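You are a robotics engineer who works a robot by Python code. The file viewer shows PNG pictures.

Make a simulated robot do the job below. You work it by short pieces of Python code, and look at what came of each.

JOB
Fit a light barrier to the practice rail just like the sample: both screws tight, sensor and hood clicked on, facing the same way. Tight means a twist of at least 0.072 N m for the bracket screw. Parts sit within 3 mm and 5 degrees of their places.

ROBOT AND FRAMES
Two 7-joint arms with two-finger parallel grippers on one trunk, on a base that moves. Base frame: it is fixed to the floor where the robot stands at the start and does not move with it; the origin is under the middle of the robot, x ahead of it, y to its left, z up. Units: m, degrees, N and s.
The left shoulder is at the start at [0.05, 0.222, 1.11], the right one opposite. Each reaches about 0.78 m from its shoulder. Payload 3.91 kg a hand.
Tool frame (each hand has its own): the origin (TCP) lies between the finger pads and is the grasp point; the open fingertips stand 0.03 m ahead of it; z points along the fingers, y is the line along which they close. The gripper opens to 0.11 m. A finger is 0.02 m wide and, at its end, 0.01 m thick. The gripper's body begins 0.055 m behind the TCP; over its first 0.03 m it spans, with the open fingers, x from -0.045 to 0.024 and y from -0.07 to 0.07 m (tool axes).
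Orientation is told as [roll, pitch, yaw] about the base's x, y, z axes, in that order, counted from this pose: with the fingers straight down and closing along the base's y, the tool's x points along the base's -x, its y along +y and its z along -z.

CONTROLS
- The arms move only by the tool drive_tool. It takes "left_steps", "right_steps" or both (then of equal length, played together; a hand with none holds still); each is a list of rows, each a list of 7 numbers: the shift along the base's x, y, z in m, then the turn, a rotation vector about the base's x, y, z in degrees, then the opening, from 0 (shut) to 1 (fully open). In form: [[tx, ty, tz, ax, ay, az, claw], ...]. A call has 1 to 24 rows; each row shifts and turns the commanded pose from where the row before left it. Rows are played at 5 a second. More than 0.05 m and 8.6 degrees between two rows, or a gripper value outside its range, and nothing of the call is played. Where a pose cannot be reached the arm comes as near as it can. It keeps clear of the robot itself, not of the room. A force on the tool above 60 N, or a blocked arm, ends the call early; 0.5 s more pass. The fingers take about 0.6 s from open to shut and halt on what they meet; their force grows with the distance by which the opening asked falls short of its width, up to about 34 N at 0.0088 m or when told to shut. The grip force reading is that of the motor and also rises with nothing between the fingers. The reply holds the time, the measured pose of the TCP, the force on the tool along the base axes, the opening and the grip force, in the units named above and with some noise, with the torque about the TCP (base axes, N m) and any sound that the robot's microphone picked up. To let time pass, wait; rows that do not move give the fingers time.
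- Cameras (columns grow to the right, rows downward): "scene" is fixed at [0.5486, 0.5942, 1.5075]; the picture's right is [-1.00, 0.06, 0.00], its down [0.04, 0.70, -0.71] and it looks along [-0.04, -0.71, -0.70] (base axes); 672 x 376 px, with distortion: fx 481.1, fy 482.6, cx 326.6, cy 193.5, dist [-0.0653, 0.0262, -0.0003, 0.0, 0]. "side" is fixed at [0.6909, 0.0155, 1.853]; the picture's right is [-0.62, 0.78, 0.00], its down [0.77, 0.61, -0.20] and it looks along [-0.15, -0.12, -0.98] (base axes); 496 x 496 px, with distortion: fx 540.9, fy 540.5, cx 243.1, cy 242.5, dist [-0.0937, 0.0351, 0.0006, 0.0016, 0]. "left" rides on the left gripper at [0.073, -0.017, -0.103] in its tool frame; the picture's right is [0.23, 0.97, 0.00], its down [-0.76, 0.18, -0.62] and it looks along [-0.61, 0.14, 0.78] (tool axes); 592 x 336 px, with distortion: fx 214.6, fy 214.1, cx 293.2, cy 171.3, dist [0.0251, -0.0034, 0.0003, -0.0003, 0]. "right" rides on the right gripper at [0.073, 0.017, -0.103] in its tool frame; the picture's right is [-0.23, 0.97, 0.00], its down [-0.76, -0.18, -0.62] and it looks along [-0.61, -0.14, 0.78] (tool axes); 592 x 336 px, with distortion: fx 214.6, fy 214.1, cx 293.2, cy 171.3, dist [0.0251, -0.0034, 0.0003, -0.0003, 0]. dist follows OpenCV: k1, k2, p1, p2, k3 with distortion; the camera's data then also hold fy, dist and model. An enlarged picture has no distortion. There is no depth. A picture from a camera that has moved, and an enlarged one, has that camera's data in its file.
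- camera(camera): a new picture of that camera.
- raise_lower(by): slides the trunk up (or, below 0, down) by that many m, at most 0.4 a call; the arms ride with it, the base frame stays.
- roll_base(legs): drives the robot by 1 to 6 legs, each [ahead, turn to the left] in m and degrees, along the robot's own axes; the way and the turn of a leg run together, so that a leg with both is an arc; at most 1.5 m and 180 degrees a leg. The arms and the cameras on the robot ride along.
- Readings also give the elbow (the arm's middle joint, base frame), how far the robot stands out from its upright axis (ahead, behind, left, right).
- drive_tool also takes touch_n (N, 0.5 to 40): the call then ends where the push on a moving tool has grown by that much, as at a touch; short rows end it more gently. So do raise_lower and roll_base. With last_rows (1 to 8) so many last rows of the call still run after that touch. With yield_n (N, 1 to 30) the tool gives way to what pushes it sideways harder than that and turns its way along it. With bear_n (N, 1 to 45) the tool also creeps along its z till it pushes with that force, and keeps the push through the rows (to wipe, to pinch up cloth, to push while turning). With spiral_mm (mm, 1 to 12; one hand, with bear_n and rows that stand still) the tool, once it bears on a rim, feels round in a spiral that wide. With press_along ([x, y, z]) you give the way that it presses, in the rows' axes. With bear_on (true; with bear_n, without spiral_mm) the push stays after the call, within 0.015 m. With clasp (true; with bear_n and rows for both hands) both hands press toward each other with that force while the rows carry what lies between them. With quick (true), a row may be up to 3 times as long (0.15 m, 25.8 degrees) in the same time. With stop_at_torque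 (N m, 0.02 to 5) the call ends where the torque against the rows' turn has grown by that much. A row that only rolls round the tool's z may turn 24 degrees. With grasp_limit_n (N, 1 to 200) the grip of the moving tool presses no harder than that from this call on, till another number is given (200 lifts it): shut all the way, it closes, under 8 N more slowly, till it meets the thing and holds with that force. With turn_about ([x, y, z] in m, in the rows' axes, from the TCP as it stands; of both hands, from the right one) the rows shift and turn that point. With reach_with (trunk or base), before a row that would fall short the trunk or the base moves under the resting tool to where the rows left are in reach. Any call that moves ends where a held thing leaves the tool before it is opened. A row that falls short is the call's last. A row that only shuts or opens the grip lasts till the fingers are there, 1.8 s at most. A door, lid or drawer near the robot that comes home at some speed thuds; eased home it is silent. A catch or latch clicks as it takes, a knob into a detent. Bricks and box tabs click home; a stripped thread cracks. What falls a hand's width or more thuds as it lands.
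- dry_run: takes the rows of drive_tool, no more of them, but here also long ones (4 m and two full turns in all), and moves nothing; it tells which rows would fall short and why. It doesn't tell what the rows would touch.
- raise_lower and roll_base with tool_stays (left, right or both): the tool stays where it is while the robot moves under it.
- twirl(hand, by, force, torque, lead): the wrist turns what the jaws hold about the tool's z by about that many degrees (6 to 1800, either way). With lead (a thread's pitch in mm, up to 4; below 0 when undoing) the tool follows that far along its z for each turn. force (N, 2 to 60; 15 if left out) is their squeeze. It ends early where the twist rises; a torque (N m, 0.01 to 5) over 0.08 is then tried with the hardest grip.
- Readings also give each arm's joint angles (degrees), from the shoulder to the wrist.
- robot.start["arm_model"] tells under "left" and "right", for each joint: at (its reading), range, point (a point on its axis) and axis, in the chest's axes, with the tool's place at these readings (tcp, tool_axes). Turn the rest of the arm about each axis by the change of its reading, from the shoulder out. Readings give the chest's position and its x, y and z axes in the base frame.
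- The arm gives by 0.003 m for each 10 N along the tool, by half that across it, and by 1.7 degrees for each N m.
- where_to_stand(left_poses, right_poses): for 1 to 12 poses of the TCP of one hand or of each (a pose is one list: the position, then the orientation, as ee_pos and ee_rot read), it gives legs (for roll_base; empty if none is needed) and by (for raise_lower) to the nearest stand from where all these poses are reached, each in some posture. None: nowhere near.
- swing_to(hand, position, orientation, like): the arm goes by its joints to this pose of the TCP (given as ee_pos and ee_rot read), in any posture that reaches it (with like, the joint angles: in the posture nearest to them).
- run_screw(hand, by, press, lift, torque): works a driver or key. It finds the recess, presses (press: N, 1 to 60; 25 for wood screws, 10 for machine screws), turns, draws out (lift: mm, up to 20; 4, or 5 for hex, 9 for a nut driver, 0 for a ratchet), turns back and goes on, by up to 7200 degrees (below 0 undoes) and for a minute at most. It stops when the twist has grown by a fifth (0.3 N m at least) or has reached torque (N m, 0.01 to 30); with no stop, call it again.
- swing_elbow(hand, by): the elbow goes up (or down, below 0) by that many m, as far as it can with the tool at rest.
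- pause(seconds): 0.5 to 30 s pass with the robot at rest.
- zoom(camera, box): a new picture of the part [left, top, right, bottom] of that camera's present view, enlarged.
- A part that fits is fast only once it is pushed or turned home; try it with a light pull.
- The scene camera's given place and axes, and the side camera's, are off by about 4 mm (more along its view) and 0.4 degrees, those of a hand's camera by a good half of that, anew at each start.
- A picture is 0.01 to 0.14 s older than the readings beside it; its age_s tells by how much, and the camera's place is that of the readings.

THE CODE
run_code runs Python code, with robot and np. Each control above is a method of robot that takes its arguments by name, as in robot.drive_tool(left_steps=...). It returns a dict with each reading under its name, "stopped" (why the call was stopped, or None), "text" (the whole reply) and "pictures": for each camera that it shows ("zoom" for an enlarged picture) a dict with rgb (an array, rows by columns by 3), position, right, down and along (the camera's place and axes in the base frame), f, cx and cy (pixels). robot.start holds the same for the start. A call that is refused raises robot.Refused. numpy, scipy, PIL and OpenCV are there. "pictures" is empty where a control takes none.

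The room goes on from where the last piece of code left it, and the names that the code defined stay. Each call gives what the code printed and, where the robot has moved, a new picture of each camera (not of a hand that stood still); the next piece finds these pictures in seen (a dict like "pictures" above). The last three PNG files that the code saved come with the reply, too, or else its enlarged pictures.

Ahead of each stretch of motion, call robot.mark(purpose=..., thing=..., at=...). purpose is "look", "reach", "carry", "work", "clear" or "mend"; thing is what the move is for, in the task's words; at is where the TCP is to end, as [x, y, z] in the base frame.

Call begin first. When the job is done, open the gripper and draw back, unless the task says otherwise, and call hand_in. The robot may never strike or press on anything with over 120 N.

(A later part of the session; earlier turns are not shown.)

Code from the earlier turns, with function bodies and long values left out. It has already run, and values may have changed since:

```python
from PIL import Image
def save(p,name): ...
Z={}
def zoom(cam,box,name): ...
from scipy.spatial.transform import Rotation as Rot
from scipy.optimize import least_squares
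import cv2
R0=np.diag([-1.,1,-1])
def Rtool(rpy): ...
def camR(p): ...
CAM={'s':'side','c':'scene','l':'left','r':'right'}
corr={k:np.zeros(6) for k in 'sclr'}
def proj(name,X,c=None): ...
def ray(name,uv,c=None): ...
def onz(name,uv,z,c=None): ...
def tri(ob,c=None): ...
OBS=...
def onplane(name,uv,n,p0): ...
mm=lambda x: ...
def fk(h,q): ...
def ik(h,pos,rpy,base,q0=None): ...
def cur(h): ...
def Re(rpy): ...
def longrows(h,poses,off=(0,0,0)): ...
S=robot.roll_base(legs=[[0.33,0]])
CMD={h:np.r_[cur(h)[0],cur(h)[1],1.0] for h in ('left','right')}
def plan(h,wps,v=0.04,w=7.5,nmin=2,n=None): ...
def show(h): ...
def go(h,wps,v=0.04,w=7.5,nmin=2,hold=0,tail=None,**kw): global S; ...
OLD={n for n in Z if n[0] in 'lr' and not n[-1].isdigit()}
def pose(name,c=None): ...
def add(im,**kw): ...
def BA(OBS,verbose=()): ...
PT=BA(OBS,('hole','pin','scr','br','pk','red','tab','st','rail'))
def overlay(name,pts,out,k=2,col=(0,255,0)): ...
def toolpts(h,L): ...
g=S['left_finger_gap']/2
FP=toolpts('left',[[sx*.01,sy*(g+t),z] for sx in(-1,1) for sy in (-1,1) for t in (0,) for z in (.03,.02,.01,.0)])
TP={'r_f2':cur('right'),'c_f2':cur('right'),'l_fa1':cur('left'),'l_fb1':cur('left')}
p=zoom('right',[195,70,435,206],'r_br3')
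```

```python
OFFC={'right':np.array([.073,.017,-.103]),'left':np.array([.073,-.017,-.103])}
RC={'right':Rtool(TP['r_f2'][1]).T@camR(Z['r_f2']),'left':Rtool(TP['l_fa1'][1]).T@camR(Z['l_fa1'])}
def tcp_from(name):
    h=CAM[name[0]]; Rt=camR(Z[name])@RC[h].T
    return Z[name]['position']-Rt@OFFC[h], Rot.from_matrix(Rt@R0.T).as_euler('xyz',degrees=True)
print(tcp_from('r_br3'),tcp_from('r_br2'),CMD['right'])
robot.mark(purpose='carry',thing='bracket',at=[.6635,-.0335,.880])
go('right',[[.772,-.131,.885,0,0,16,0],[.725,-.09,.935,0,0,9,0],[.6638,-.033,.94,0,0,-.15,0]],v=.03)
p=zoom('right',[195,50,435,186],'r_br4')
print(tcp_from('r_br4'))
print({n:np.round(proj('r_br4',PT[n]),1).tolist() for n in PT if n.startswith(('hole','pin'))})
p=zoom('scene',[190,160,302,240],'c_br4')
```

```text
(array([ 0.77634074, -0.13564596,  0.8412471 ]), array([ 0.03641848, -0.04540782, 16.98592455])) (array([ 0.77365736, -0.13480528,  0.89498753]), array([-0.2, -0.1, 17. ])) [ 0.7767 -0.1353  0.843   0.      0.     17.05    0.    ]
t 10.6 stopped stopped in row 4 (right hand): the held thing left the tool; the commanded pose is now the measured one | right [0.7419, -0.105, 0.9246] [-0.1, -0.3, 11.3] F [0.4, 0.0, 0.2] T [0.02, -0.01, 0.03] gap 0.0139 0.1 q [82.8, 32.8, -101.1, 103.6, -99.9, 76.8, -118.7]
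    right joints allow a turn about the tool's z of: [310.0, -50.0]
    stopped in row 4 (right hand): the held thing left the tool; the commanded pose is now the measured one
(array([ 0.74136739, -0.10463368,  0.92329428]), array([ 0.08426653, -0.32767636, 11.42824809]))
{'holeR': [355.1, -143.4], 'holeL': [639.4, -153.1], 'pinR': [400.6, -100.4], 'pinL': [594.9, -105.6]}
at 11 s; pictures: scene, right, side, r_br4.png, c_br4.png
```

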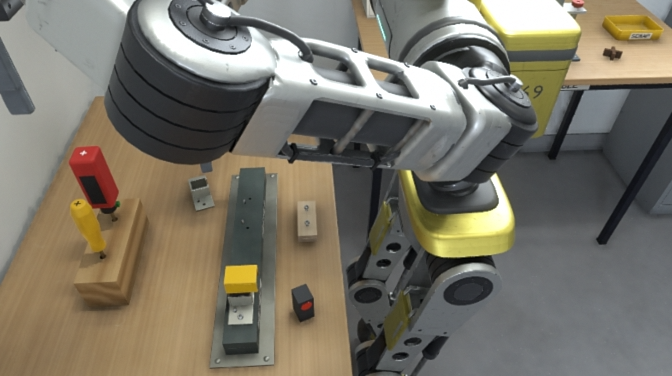

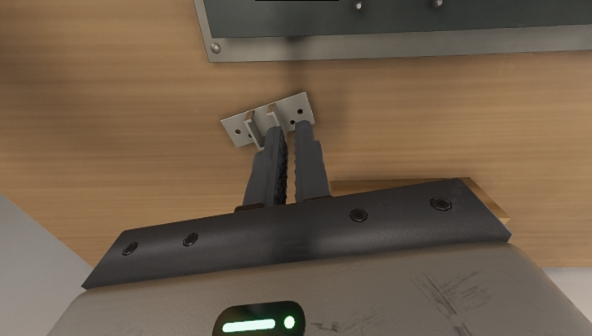

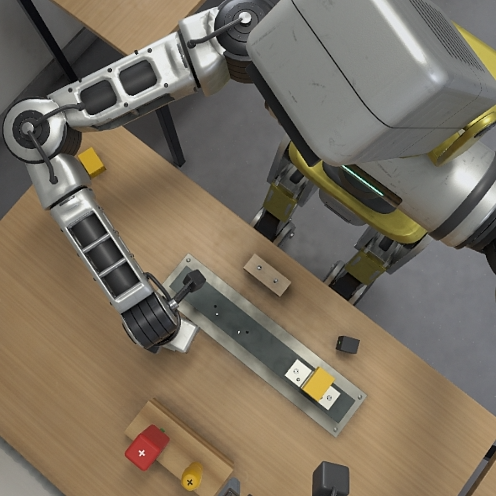

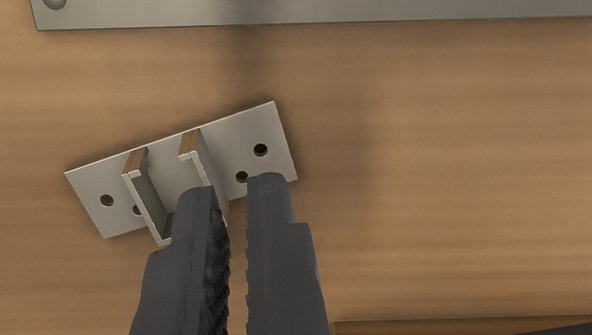

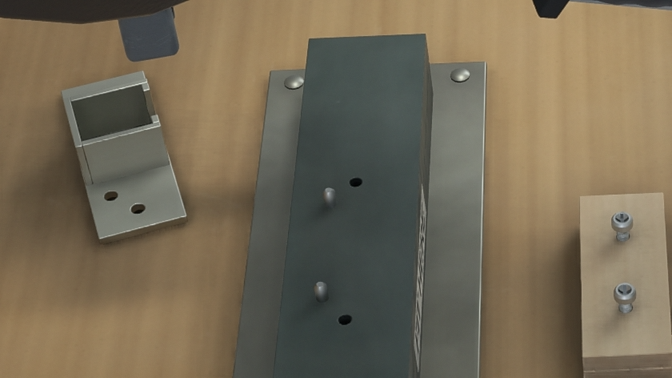

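```python
print(S['text'])
for n,uv in dict(br_holeL=(260.5,150),br_holeR=(106.7,200.7),br_nL=(274.5,101.5),br_nR=(65,173.5),br_fL=(297.5,178.5),br_fR=(104.5,239)).items(): print(n,mm(onz('r_br4',uv,.8051)),mm(PT[n]))
for n,uv in dict(br_holeL=(138.3,208.7),br_pinL=(111,196)).items(): print(n,mm(onz('c_br4',uv,.8051)),mm(PT[n]))
sv=CMD['right'].copy(); CMD['right']=np.array([.7767,-.1353,.843,0,0,17.05,0])
print(np.round(plan('right',[[.772,-.131,.885,0,0,16,0],[.725,-.09,.935,0,0,9,0],[.6638,-.033,.94,0,0,-.15,0]],v=.03)[0],4)); CMD['right']=sv
t,r_=tcp_from('r_br3'); g=.0327/2
FP=[t+Rtool(r_)@np.array([sx*.01,sy*g,z]) for sx in(-1,1) for sy in (-1,1) for z in (.03,.02,.01,.0,-.01)]
overlay('r_br3',FP,'o1.png',k=3)
p=zoom('right',[240,110,350,210],'r_tmp')
```

```text
time_s: 10.6
left_ee_pos: [0.8121, 0.1583, 1.2856]
left_ee_rot: [0.0, -0.2, 0.1]
left_contact_force: [0.0, 0.0, -0.1]
left_wrist_torque: [-0.04, 0.02, -0.03]
left_finger_gap: 0.1101
left_finger_force: 0.1
left_joint angles: [118.1, 26.0, -85.7, 68.3, -71.4, 114.1, -132.7]
left_elbow: [0.6197, 0.3353, 1.3516]
right_ee_pos: [0.7419, -0.105, 0.9246]
right_ee_rot: [-0.1, -0.3, 11.3]
right_contact_force: [0.4, 0.0, 0.2]
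right_wrist_torque: [0.02, -0.01, 0.03]
right_finger_gap: 0.0139
right_finger_force: 0.1
right_joint angles: [82.8, 32.8, -101.1, 103.6, -99.9, 76.8, -118.7]
right_elbow: [0.6369, -0.3654, 1.183]
right joints allow a turn about the tool's z of: [310.0, -50.0]
trunk travel left (down, up): [-0.462, 0.021]
robot x, y, heading: [0.33, 0.0014, -0.2]
stands out: [0.531, 0.293, 0.4, 0.429]
chest position: [0.3289, 0.0002, 1.2202]
chest axes: [[1.0, 0.0025, 0.0], [-0.0025, 1.0, -0.0001], [0.0, 0.0001, 1.0]]
stopped in row 4 (right hand): the held thing left the tool; the commanded pose is now the measured one
br_holeL [760.9 -97.4 805.1] [ 764.9 -100.2  805.1]
br_holeR [ 783.7 -169.6  805.1] [ 787.2 -172.8  805.1]
br_nL [740.  -91.4 805.1] [743.8 -94.4 805.2]
br_nR [ 769.5 -185.9  805.1] [ 772.8 -189.3  805.1]
br_fL [775.  -80.6 805.1] [779.2 -83.4 805.1]
br_fR [ 804.8 -174.7  805.1] [ 808.3 -178.3  805.1]
br_holeL [762.1 -97.9 805.1] [ 764.9 -100.2  805.1]
br_pinL [ 774.8 -106.4  805.1] [ 777.5 -108.9  805.1]
[[-0.0007  0.0007  0.016   0.      0.     -0.1877  0.    ]
 [-0.0043  0.0039  0.0273  0.      0.     -0.9278  0.    ]
 [-0.0127  0.011   0.0238  0.      0.     -1.9997  0.    ]
 [-0.0204  0.0177  0.0191  0.      0.     -2.9561  0.    ]
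 [-0.0202  0.018   0.0069  0.      0.     -2.9792  0.    ]
 [-0.0206  0.019   0.0024  0.      0.     -3.0812  0.    ]
 [-0.0222  0.0209  0.0013  0.      0.     -3.323   0.    ]
 [-0.0117  0.0111  0.0002  0.      0.     -1.7452  0.    ]]
at 11 s; pictures: o1.png, r_tmp.png
```

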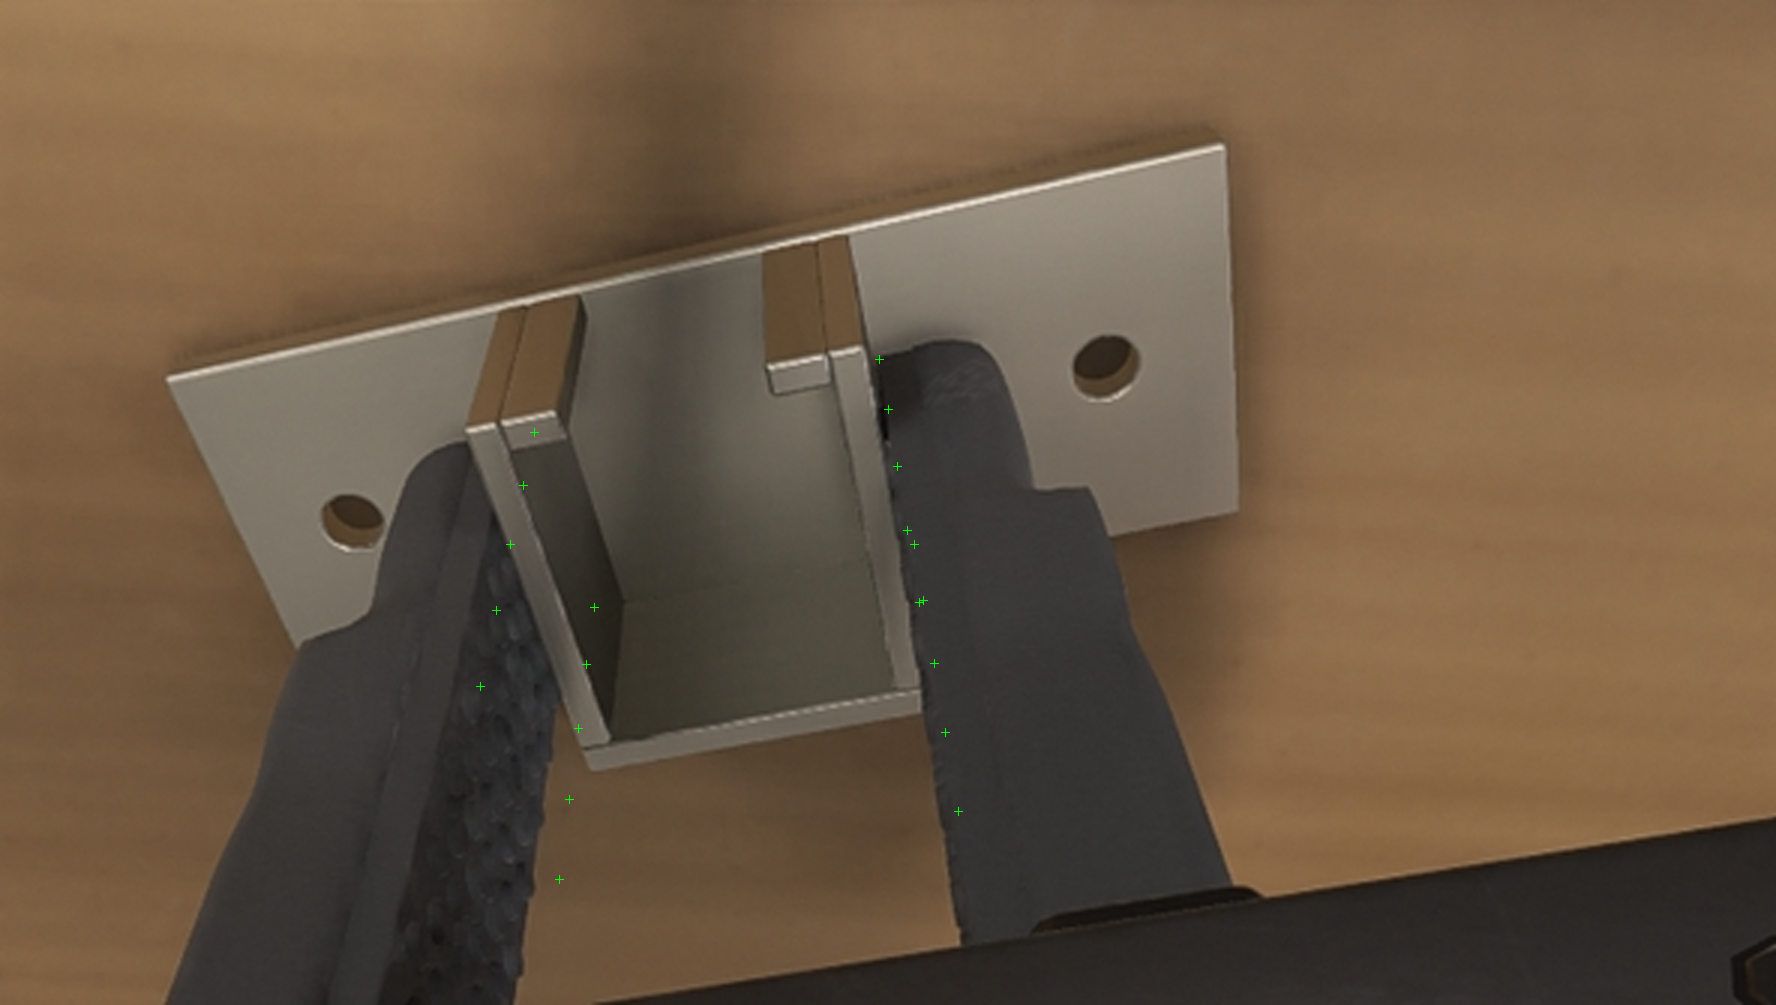

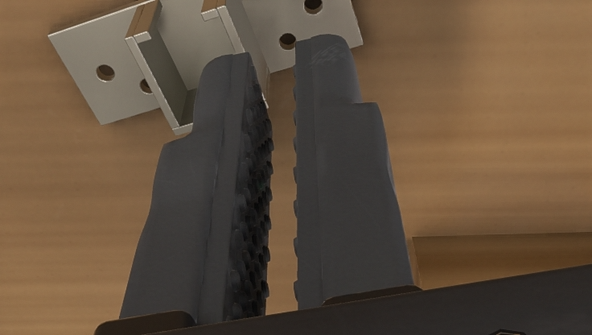

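```python
CMD['right']=np.array([.7418,-.1049,.924,0,-.3,11.35,.126])
robot.mark(purpose='mend',thing='bracket',at=[.7737,-.1327,.8415])
go('right',[[.758,-.119,.908,0,-.1,14.5,.48],[.7737,-.1327,.878,0,0,17.3,.48],[.7737,-.1327,.8415,0,0,17.3,.48]],v=.025,tail=[[0,0,0,0,0,0,.48],[0,0,0,0,0,0,0.0],[0,0,0,0,0,0,0.0]],grasp_limit_n=200)
p=zoom('right',[195,70,435,206],'r_br5')
print(tcp_from('r_br5'))
p=zoom('scene',[145,152,257,215],'c_f5')
```

```text
t 13.0 stopped None | right [0.7737, -0.1336, 0.8444] [-0.1, -0.1, 17.5] F [0.0, -0.2, 0.7] T [-0.03, -0.01, -0.02] gap 0.0321 34.4 q [74.8, 31.2, -104.4, 89.2, -103.9, 68.0, -134.9]
    right joints allow a turn about the tool's z of: [340.0, -40.0]
(array([ 0.7734265 , -0.13323196,  0.84210944]), array([-0.10686706, -0.13912185, 17.52885021]))
at 13 s; pictures: scene, right, side, r_br5.png, c_f5.png
```

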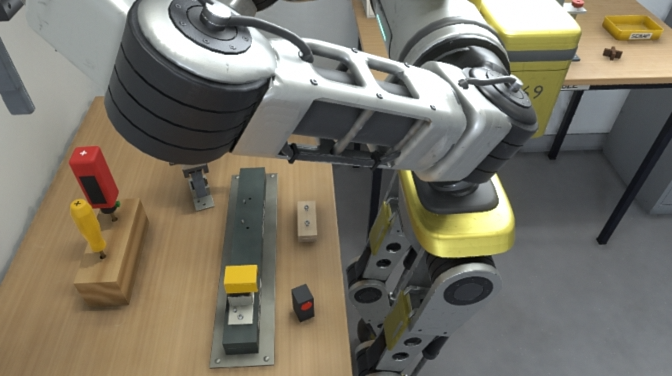

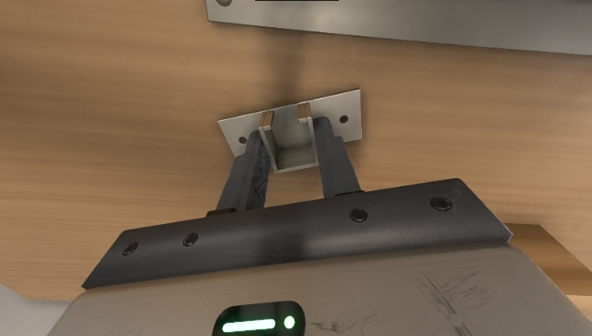

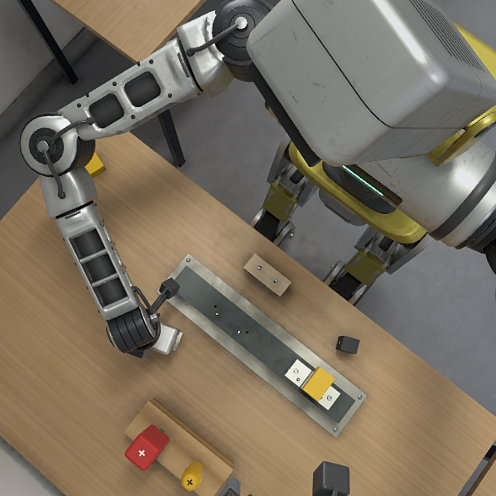

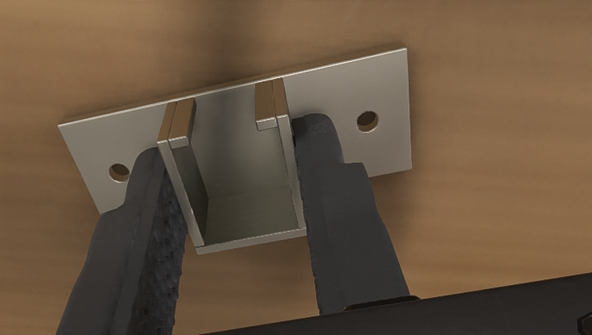

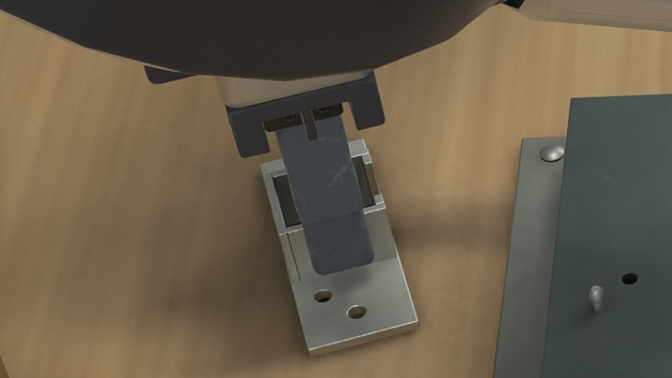

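```python
CMD['right'][:6]=[.7735,-.1333,.8425,0,-.1,17.5]
robot.mark(purpose='carry',thing='bracket',at=[.6635,-.0335,.881])
go('right',[[.772,-.132,.8725,0,-.1,17,0]],v=.01)
p=zoom('right',[195,70,435,206],'r_br6')
print(tcp_from('r_br6'))
p=zoom('scene',[145,152,257,215],'c_f6')
```

```text
t 14.4 stopped None | right [0.7726, -0.1324, 0.8735] [0.0, 0.0, 17.1] F [-0.3, 0.3, -2.2] T [0.01, -0.01, -0.02] gap 0.0321 33.9 q [77.7, 32.8, -103.1, 93.1, -102.1, 71.2, -133.3]
    right joints allow a turn about the tool's z of: [310.0, -40.0]
(array([ 0.77182695, -0.13146439,  0.8725089 ]), array([ 0.04215237, -0.09515942, 16.94432524]))
at 14 s; pictures: scene, right, side, r_br6.png, c_f6.png
```

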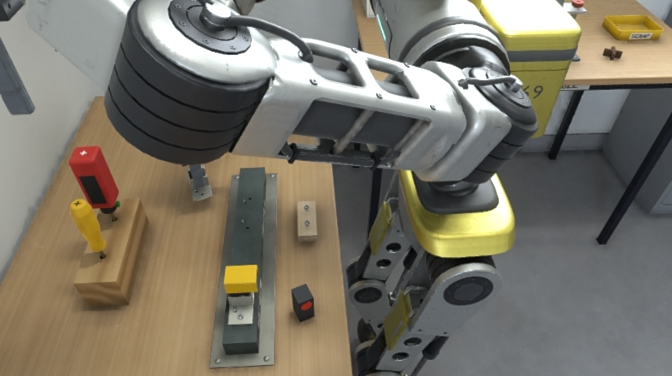

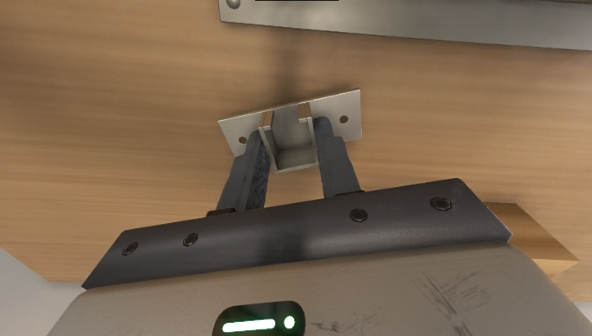

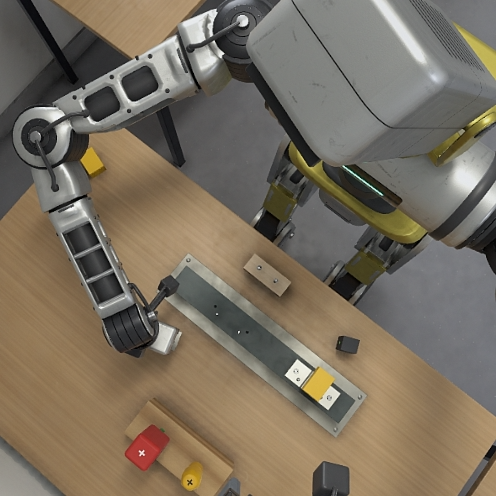

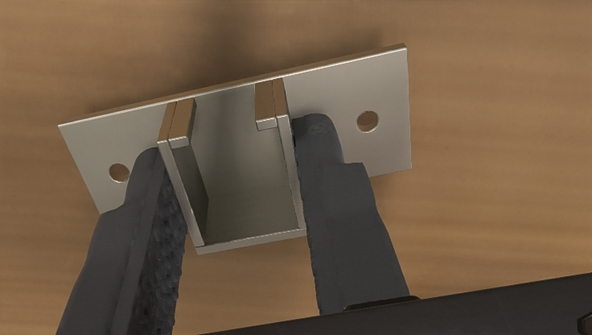

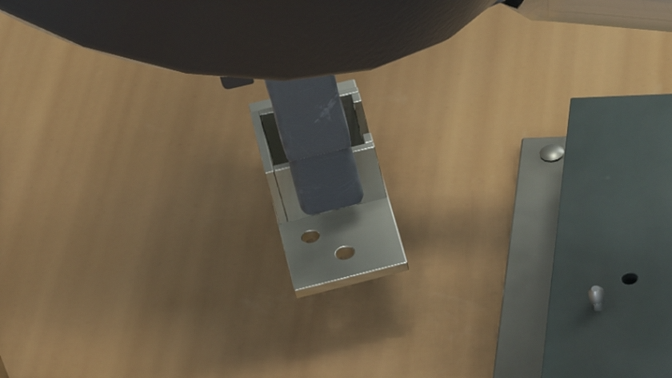

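```python
go('right',[[.745,-.105,.912,0,0,11,0],[.676,-.036,.925,0,0,-.15,0]],v=.025)
p=zoom('right',[195,50,435,186],'r_br7')
print(tcp_from('r_br7'))
print({n:np.round(proj('r_br7',PT[n]),1).tolist() for n in PT if n.startswith(('hole','pin'))})
p=zoom('scene',[190,168,302,231],'c_br7')
```

```text
t 16.4 stopped None | right [0.6751, -0.0349, 0.9233] [0.1, 0.0, -0.2] F [0.0, 1.8, -1.6] T [0.0, 0.0, 0.01] gap 0.0321 34.3 q [79.6, 22.8, -100.0, 110.8, -104.2, 80.4, -89.6]
    right joints allow a turn about the tool's z of: [280.0, -80.0]
(array([ 0.67501282, -0.03382752,  0.92356811]), array([ 0.14727856, -0.08739177, -0.15067795]))
{'holeR': [132.2, 133.0], 'holeL': [342.3, 83.8], 'pinR': [169.4, 158.9], 'pinL': [313.6, 127.1]}
at 16 s; pictures: scene, right, side, r_br7.png, c_br7.png
```

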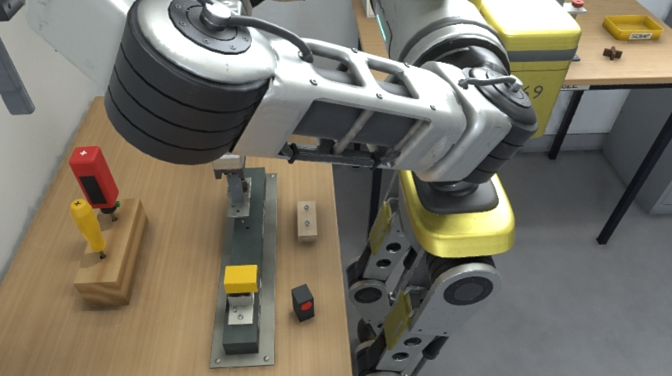

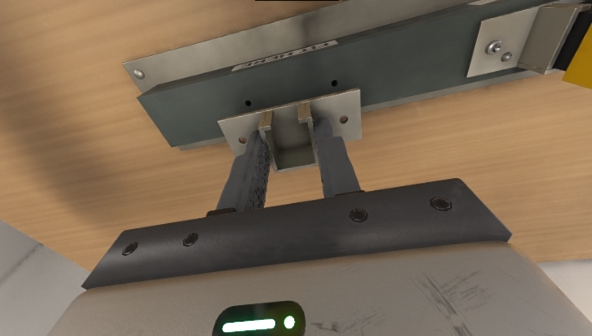

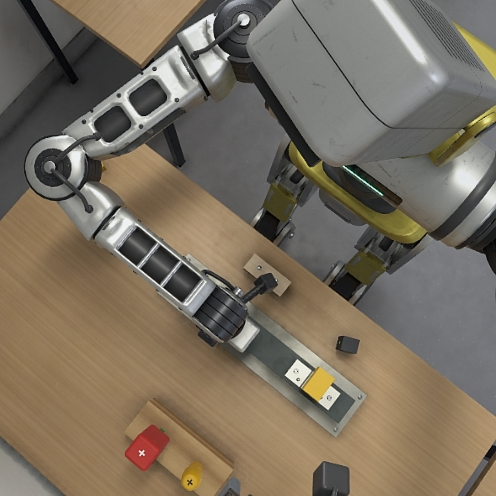

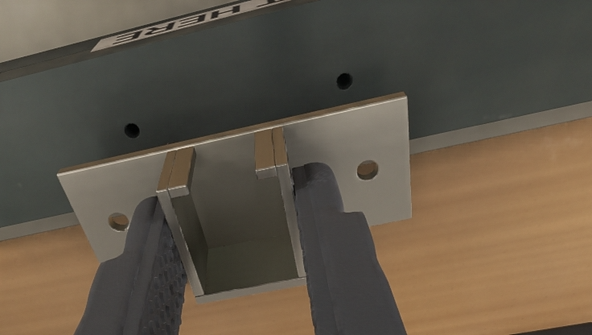

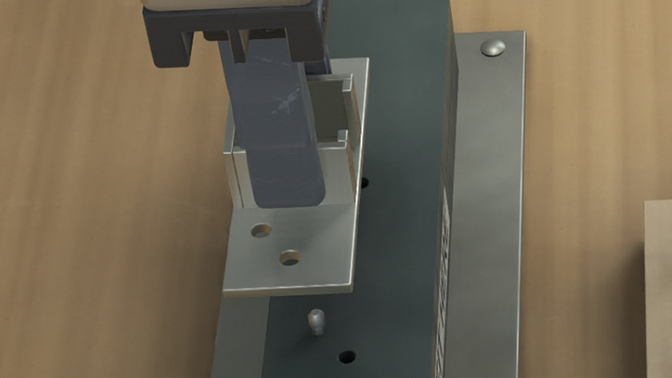

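```python
from scipy.optimize import brentq
def pair(im,a,b,L):
    z=brentq(lambda z:np.linalg.norm(onz(im,a,z)-onz(im,b,z))-L,.7,pose(im)[0][2]-.02)
    A,B=onz(im,a,z),onz(im,b,z); d=B-A
    return (A+B)/2,np.degrees(np.arctan2(-d[0],d[1]))
a=pair('r_br7',(132,130.7),(344.7,80.7),.0759); b=pair('r_br7',(118.5,222),(367.5,170),.0759); c=pair('r_br7',(57,175),(407,97.5),.0992)
print(mm(a[0]),a[1],mm(b[0]),b[1],mm(c[0]),c[1])
print('need',mm(a[0]-b[0]))
print(mm(tri(dict(r_br7=(367.5,170),c_br7=(289.5,258)))),mm(tri(dict(r_br7=(344.7,80.7),c_br7=(347.5,356.7)))))
print(CMD['right'])
```

```text
[662.  -33.3 842.6] -0.11665657367169159 [673.9 -34.6 886.1] -0.17866204013333714 [655.4 -34.4 886.2] -0.42846119206449534
need [-12.    1.3 -43.5]
[674.8   3.3 885.5] [662.7   4.7 841.9]
[ 0.676 -0.036  0.925  0.     0.    -0.15   0.   ]
at 16 s; pictures: none, as the robot has not moved
```

```python
go('right',[[.6665,-.035,.912,0,0,-.07,0],[.664,-.0347,.896,0,0,-.05,0]],v=.01,tail=[[0,0,-.002,0,0,0,0]]*7,touch_n=5)
p=zoom('right',[195,70,435,206],'r_br8')
print(tcp_from('r_br8'))
p=zoom('scene',[190,180,302,243],'c_br8')
```

```text
t 19.4 stopped stopped in row 10 (right hand): the force on the tool changed by as much as was asked; the commanded pose now lies on the row's line, as far along as the tool got | right [0.6635, -0.0348, 0.8895] [0.4, 0.1, 0.0] F [-0.4, 2.5, -1.9] T [0.08, -0.01, 0.01] gap 0.0321 34.1 q [75.9, 22.2, -103.0, 110.2, -109.0, 77.4, -88.3]
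    right joints allow a turn about the tool's z of: [280.0, -90.0]
    stopped in row 10 (right hand): the force on the tool changed by as much as was asked; the commanded pose now lies on the row's line, as far along as the tool got
(array([ 0.66396068, -0.03370811,  0.8883446 ]), array([ 0.511559  ,  0.00606351, -0.10081516]))
at 19 s; pictures: scene, right, side, r_br8.png, c_br8.png
```

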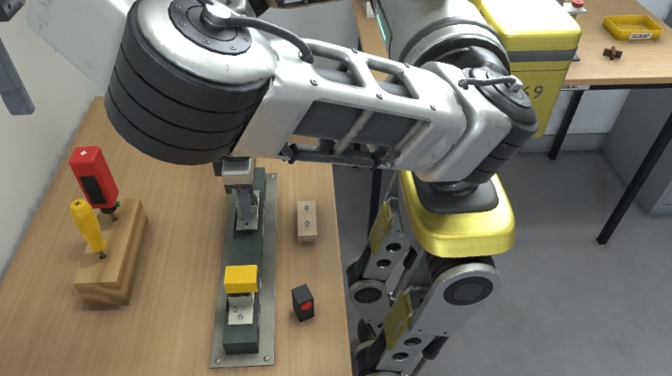

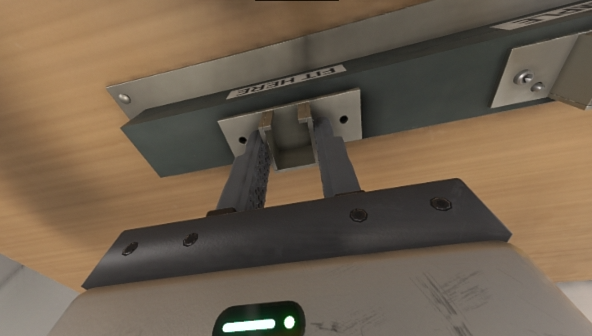

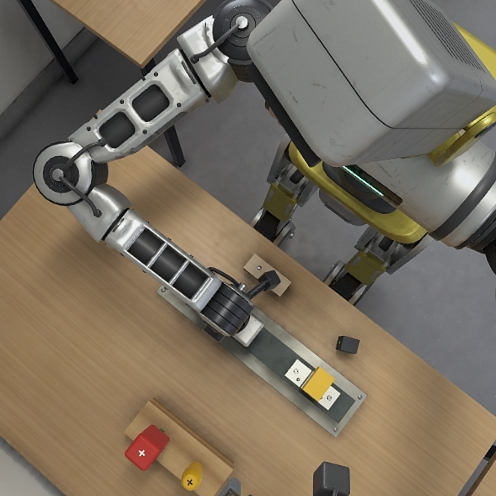

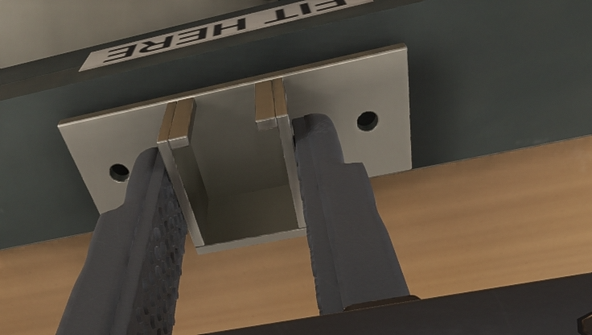

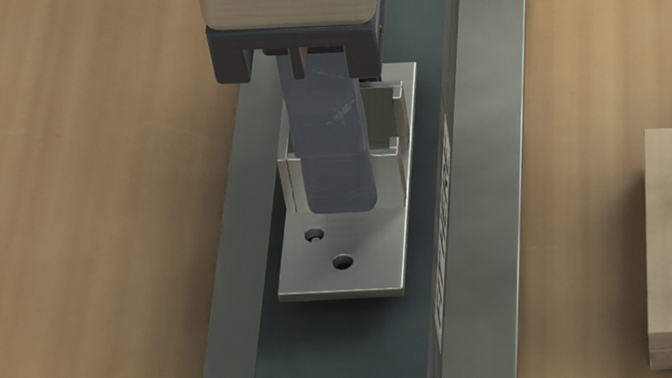

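```python
print('holeL now',mm(tri(dict(r_br8=(367.5,121),c_br8=(343,262)))),'rail',mm(PT['holeL']))
b=pair('r_br8',(119,173),(367.5,121),.0759); print(mm(b[0]),b[1])
for z in (.851,.852,.853): print(z,mm(onz('c_br8',(343,262),z)),mm(onz('c_br8',(314,235.5),z)),mm(PT['pinL']))
p=zoom('right',[95,70,245,190],'r_e8')
print({n:np.round(proj('r_e8',PT[n]),1).tolist() for n in ['riv_nR','rail_nR','rail_fR']})
im=cv2.resize(Z['c_br8']['rgb'][200:310,260:430],None,fx=6,fy=6,interpolation=cv2.INTER_CUBIC); Image.fromarray(im).save('big.png')
print((proj('c_br8',PT['pinL'])-[260,200])*6+2.5)
```

```text
holeL now [663.2   3.6 851.3] rail [663.4   3.9 841.1]
[662.9 -34.2 850.8] -0.2858830454661722
0.851 [663.6   3.1 851. ] [673.2  -8.5 851. ] [672.9  -8.2 848.9]
0.852 [663.4   4.  852. ] [673.   -7.6 852. ] [672.9  -8.2 848.9]
0.853 [663.2   4.9 853. ] [672.8  -6.7 853. ] [672.9  -8.2 848.9]
{'riv_nR': [171.1, 86.5], 'rail_nR': [159.1, 165.9], 'rail_fR': [267.6, 302.5]}
[335.64973032 247.90389108]
at 19 s; pictures: r_e8.png, big.png
```

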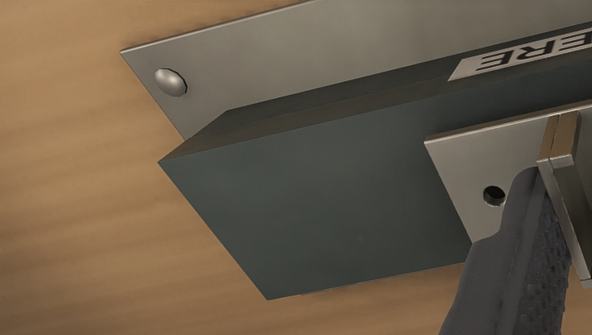

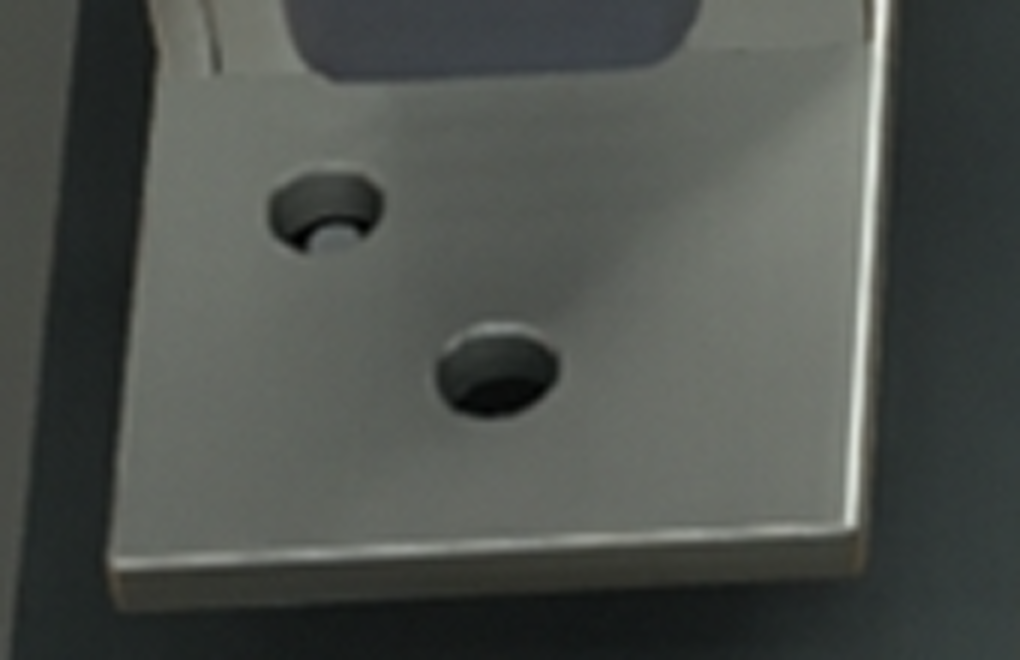

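```python
def rows(h,R,**kw):
    global S
    S=robot.drive_tool(**{h+'_steps':R},**kw)
    for t in R: CMD[h][:3]+=t[:3]; CMD[h][3:6]+=t[3:6]; CMD[h][6]=t[6]
    if S['stopped'] or 'bear_n' in kw: CMD[h][:3]=cur(h)[0]
    show(h)
rows('right',[[0,.0004,-.0015,0,0,0,0]]+[[0,0,-.0015,0,0,0,0]]*5,touch_n=8)
p=zoom('right',[195,70,435,206],'r_br9')
print(tcp_from('r_br9'))
p=zoom('scene',[190,180,302,243],'c_br9')
```

```text
t 21.5 stopped stopped in row 6 (right hand): the force on the tool changed by as much as was asked; the commanded pose now lies on the row's line, as far along as the tool got | right [0.664, -0.0327, 0.8842] [-0.1, 0.3, -0.2] F [-2.4, 0.1, 0.4] T [0.0, 0.08, 0.0] gap 0.0321 33.7 q [75.3, 21.6, -103.5, 109.1, -109.2, 77.3, -88.4]
    right joints allow a turn about the tool's z of: [290.0, -90.0]
    stopped in row 6 (right hand): the force on the tool changed by as much as was asked; the commanded pose now lies on the row's line, as far along as the tool got
(array([ 0.66447318, -0.03205708,  0.88145822]), array([-0.12398515,  0.21942219, -0.10595078]))
at 22 s; pictures: scene, right, side, r_br9.png, c_br9.png
```

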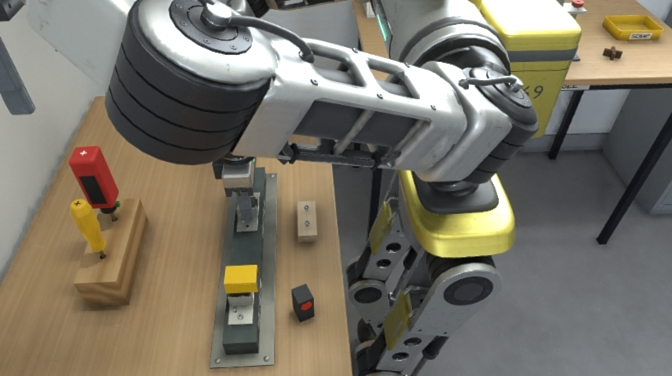

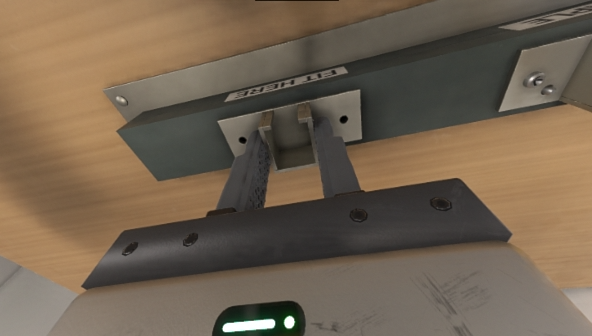

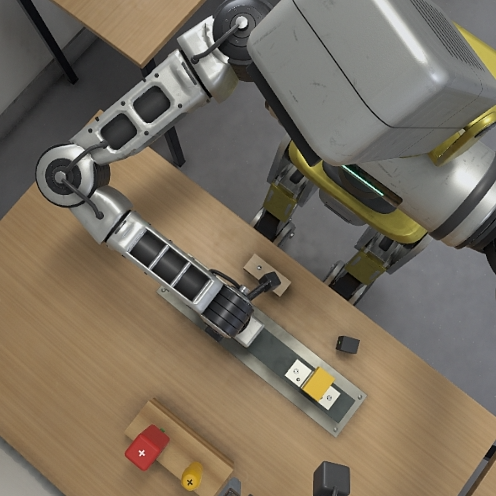

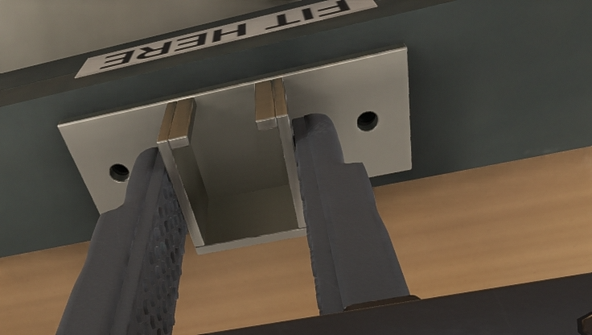

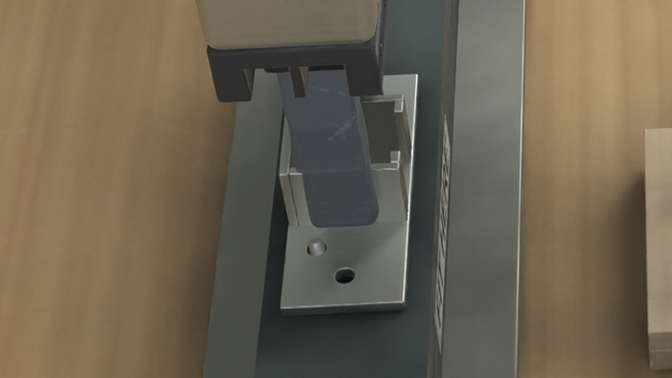

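```python
print('holeL now',mm(tri(dict(r_br9=(367.5,121),c_br9=(345,275.5)))),'rail',mm(PT['holeL']))
CMD['right']=np.array([.6644,-.0325,.8815,0,0,-.1,.45])
H0=np.mean([PT['hood_'+k] for k in ('nR','fR','fL','nL')],0)
d=(PT['hood_nR']+PT['hood_fR']-PT['hood_nL']-PT['hood_fL'])/2; print(mm(H0),np.degrees(np.arctan2(d[1],d[0])),np.linalg.norm(d))
hd=d/np.linalg.norm(d); HG=H0-hd*.0055; print(mm(HG))
robot.mark(purpose='clear',thing='bracket',at=[float(HG[0]),float(HG[1]),.915])
R,Q=plan('right',[[.663,-.036,.93,0,0,-1,.5],[.645,-.16,.975,0,0,-30,.55],[.605,-.39,.96,0,0,-92,.55],[HG[0],HG[1],.915,0,0,-107.2,.55]],v=.045,w=8)
S=robot.drive_tool(right_steps=[[0,0,0,0,0,0,.45]]+R); CMD['right']=Q[-1].copy(); show('right'); print(len(R))
p=zoom('side',[188,276,272,360],'s_br10')
p=zoom('scene',[190,180,302,243],'c_br10')
p=zoom('right',[215,40,415,153],'r_hood10')
```

```text
holeL now [662.9   4.5 845.9] rail [663.4   3.9 841.1]
[ 592.9 -454.1  826. ] -107.31623363525341 0.04795758685496363
[ 594.5 -448.9  825.9]
t 26.2 stopped None | right [0.5968, -0.4497, 0.9158] [-0.1, -0.1, -107.2] F [1.2, 0.3, -0.2] T [-0.04, 0.0, -0.01] gap 0.0601 0.1 q [77.4, 101.1, -103.1, 118.3, -100.5, 66.6, -53.5]
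    right joints allow a turn about the tool's z of: [220.0, -110.0]
19
at 26 s; pictures: scene, right, side, s_br10.png, c_br10.png, r_hood10.png
```

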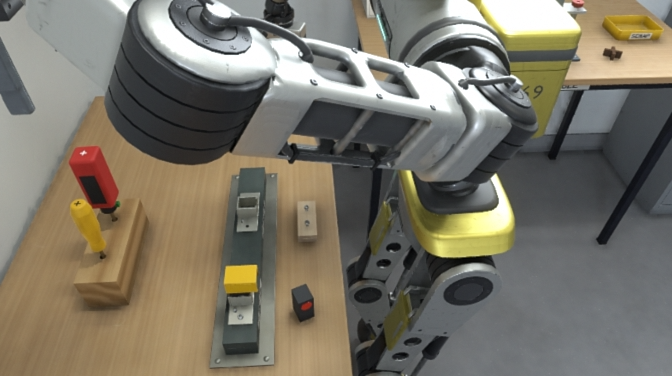

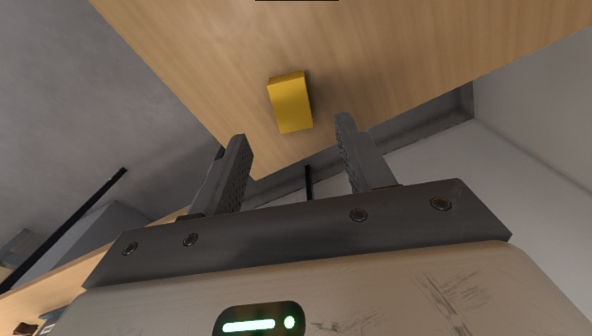

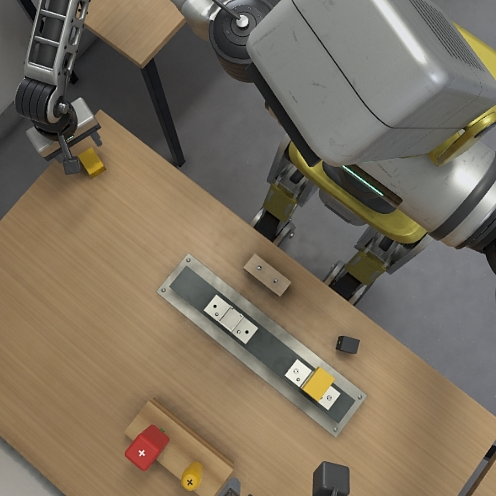

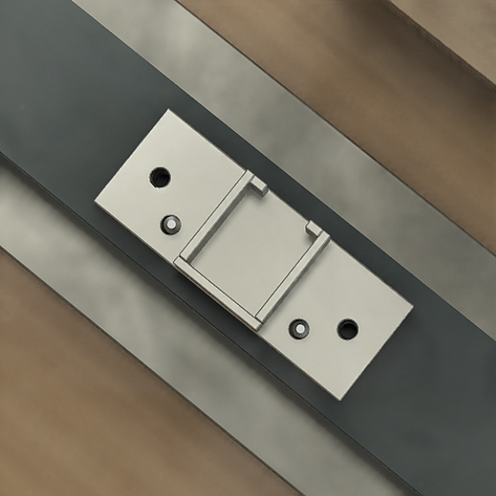

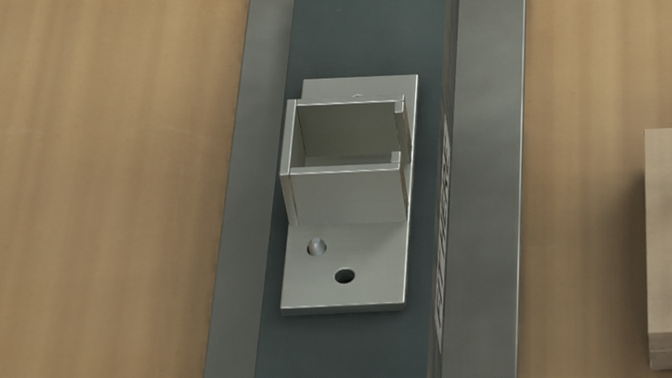

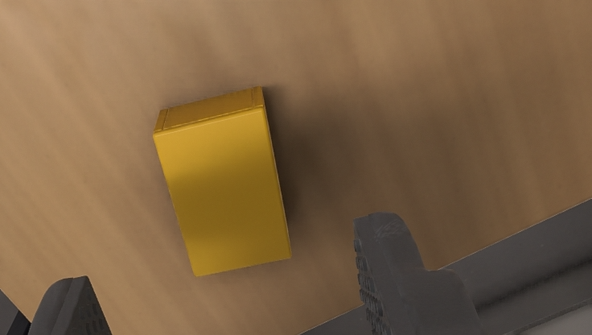

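```python
print(tcp_from('r_hood10'))
CMD['left']=np.array([.812,.1582,1.2848,0,-.2,.1,1])
robot.mark(purpose='reach',thing='electric driver',at=[.902,-.004,.978])
go('left',[[.875,.04,1.15,0,0,1,.75],[.902,-.004,1.075,0,0,1.5,.62]],v=.04)
p=zoom('left',[200,55,400,190],'l_drv11')
print(tcp_from('l_drv11'))
print({n:np.round(proj('l_drv11',PT[n]),1).tolist() for n in ['red','yel','st_nR','st_nL']})
p=zoom('scene',[30,105,190,225],'c_drv11')
print('hole',mm(onz('c_red',(377,352),.872)))
```

```text
(array([ 0.59719105, -0.45137591,  0.91467287]), array([   0.04440381,   -0.06745727, -107.30868095]))
t 28.6 stopped None | left [0.9029, -0.0023, 1.0761] [-0.1, 0.2, 1.4] F [0.4, 0.0, 0.6] T [-0.01, 0.01, 0.03] gap 0.068 0.0 q [98.0, -7.6, -100.3, 32.5, -76.0, 90.8, -139.3]
    left joints allow a turn about the tool's z of: [30.0, -310.0]
(array([ 0.90338908, -0.00207655,  1.07496618]), array([-0.21062064,  0.0565655 ,  1.34157368]))
{'red': [278.6, 173.4], 'yel': [499.1, 176.9], 'st_nR': [195.6, -61.8], 'st_nL': [547.6, 38.3]}
hole [900.7  -3.3 872. ]
at 29 s; pictures: scene, left, side, l_drv11.png, c_drv11.png
```

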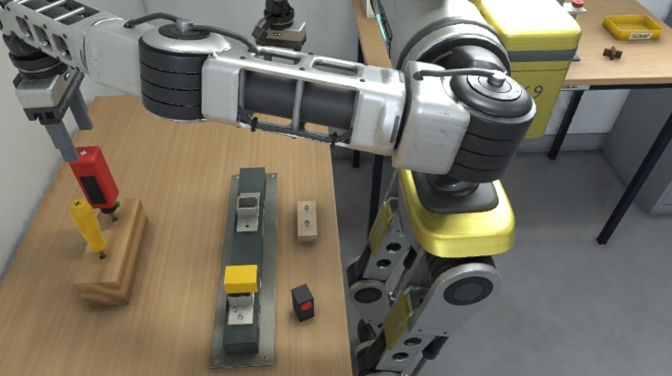

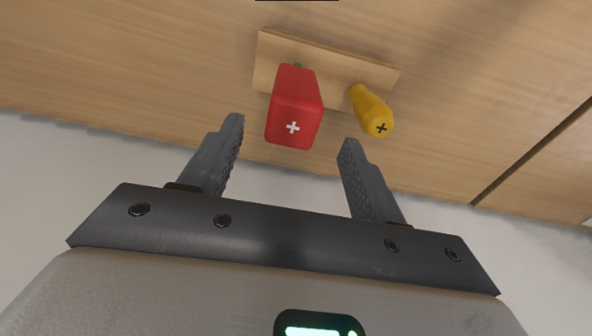

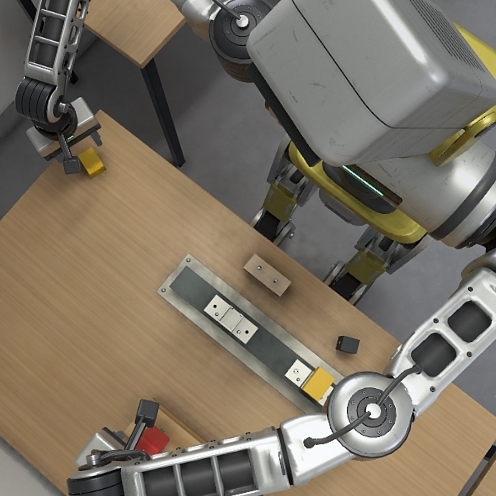

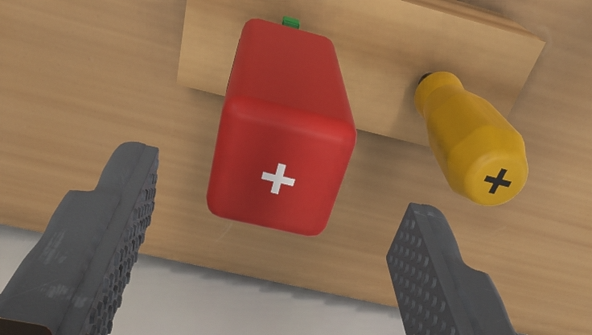

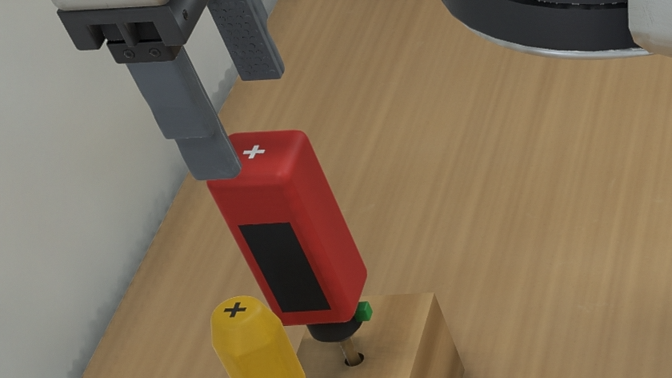

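```python
def redcont(name):
    im=Z[name]['rgb'].astype(float); m=((im[...,0]>2.0*im[...,1])&(im[...,0]>50)&(im[...,2]>.75*im[...,1])).astype(np.uint8)
    m=cv2.morphologyEx(m,cv2.MORPH_OPEN,np.ones((3,3)))
    c=max(cv2.findContours(m,cv2.RETR_EXTERNAL,cv2.CHAIN_APPROX_NONE)[0],key=cv2.contourArea)[:,0].astype(float)
    return c
ang=np.radians(np.arange(0,360,5)); DIR=np.stack([np.cos(ang),np.sin(ang)],1)
ims=['s_drv','c_red','l_drv1','l_drv11']
SUP={n:(redcont(n)@DIR.T).max(0)+.4 for n in ims}
sph=np.random.RandomState(0).randn(1500,3); sph/=np.linalg.norm(sph,axis=1)[:,None]
def boxpts(x):
    R=Re(x[3:6]).as_matrix(); a,b,L,r=x[6:10]/1000
    C=np.array([[sx*(a/2-r),sy*(b/2-r),z] for sx in(-1,1) for sy in(-1,1) for z in(-r,-L+r)])
    return ((C[:,None]+r*sph[None]).reshape(-1,3))@R.T+x[:3]/1000
def res(x):
    P=boxpts(x); r=[]
    for i,n in enumerate(ims):
        r+=list(((proj(n,P)+x[10+2*i:12+2*i])@DIR.T).max(0)-SUP[n])
    return np.r_[r,x[10:]*.5]
s=least_squares(res,np.r_[903,-4.4,1026,0,0,2,43,43,108,5,np.zeros(8)],loss='soft_l1',diff_step=None)
print(np.round(s.x,2),np.abs(s.fun).mean())
t,r_=tcp_from('l_drv11'); g=.034
FP=[t+Rtool(r_)@np.array([sx*.01,sy*(g+k),z]) for sx in(-1,1) for sy,k in ((-1,0),(1,.01)) for z in (.03,.0)]
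overlay('c_drv11',FP,'o1.png')
FP=[t+Rtool(r_)@np.array([sx*.01,sy*(g),z]) for sx in(-1,1) for sy in (-1,1) for z in (.03,.0)]
overlay('l_drv11',FP,'o2.png')
print(mm(onz('l_drv11',(278.5,179),1.0261)))
```

```text
[ 902.45   -4.79 1028.19    0.13    0.52    0.85   40.9    40.97  107.41    5.95    0.14    0.83    0.74    3.59    3.61   -2.      0.25    3.13] 0.663091557853172
[ 904.7   -3.9 1026.1]
at 29 s; pictures: o1.png, o2.png
```

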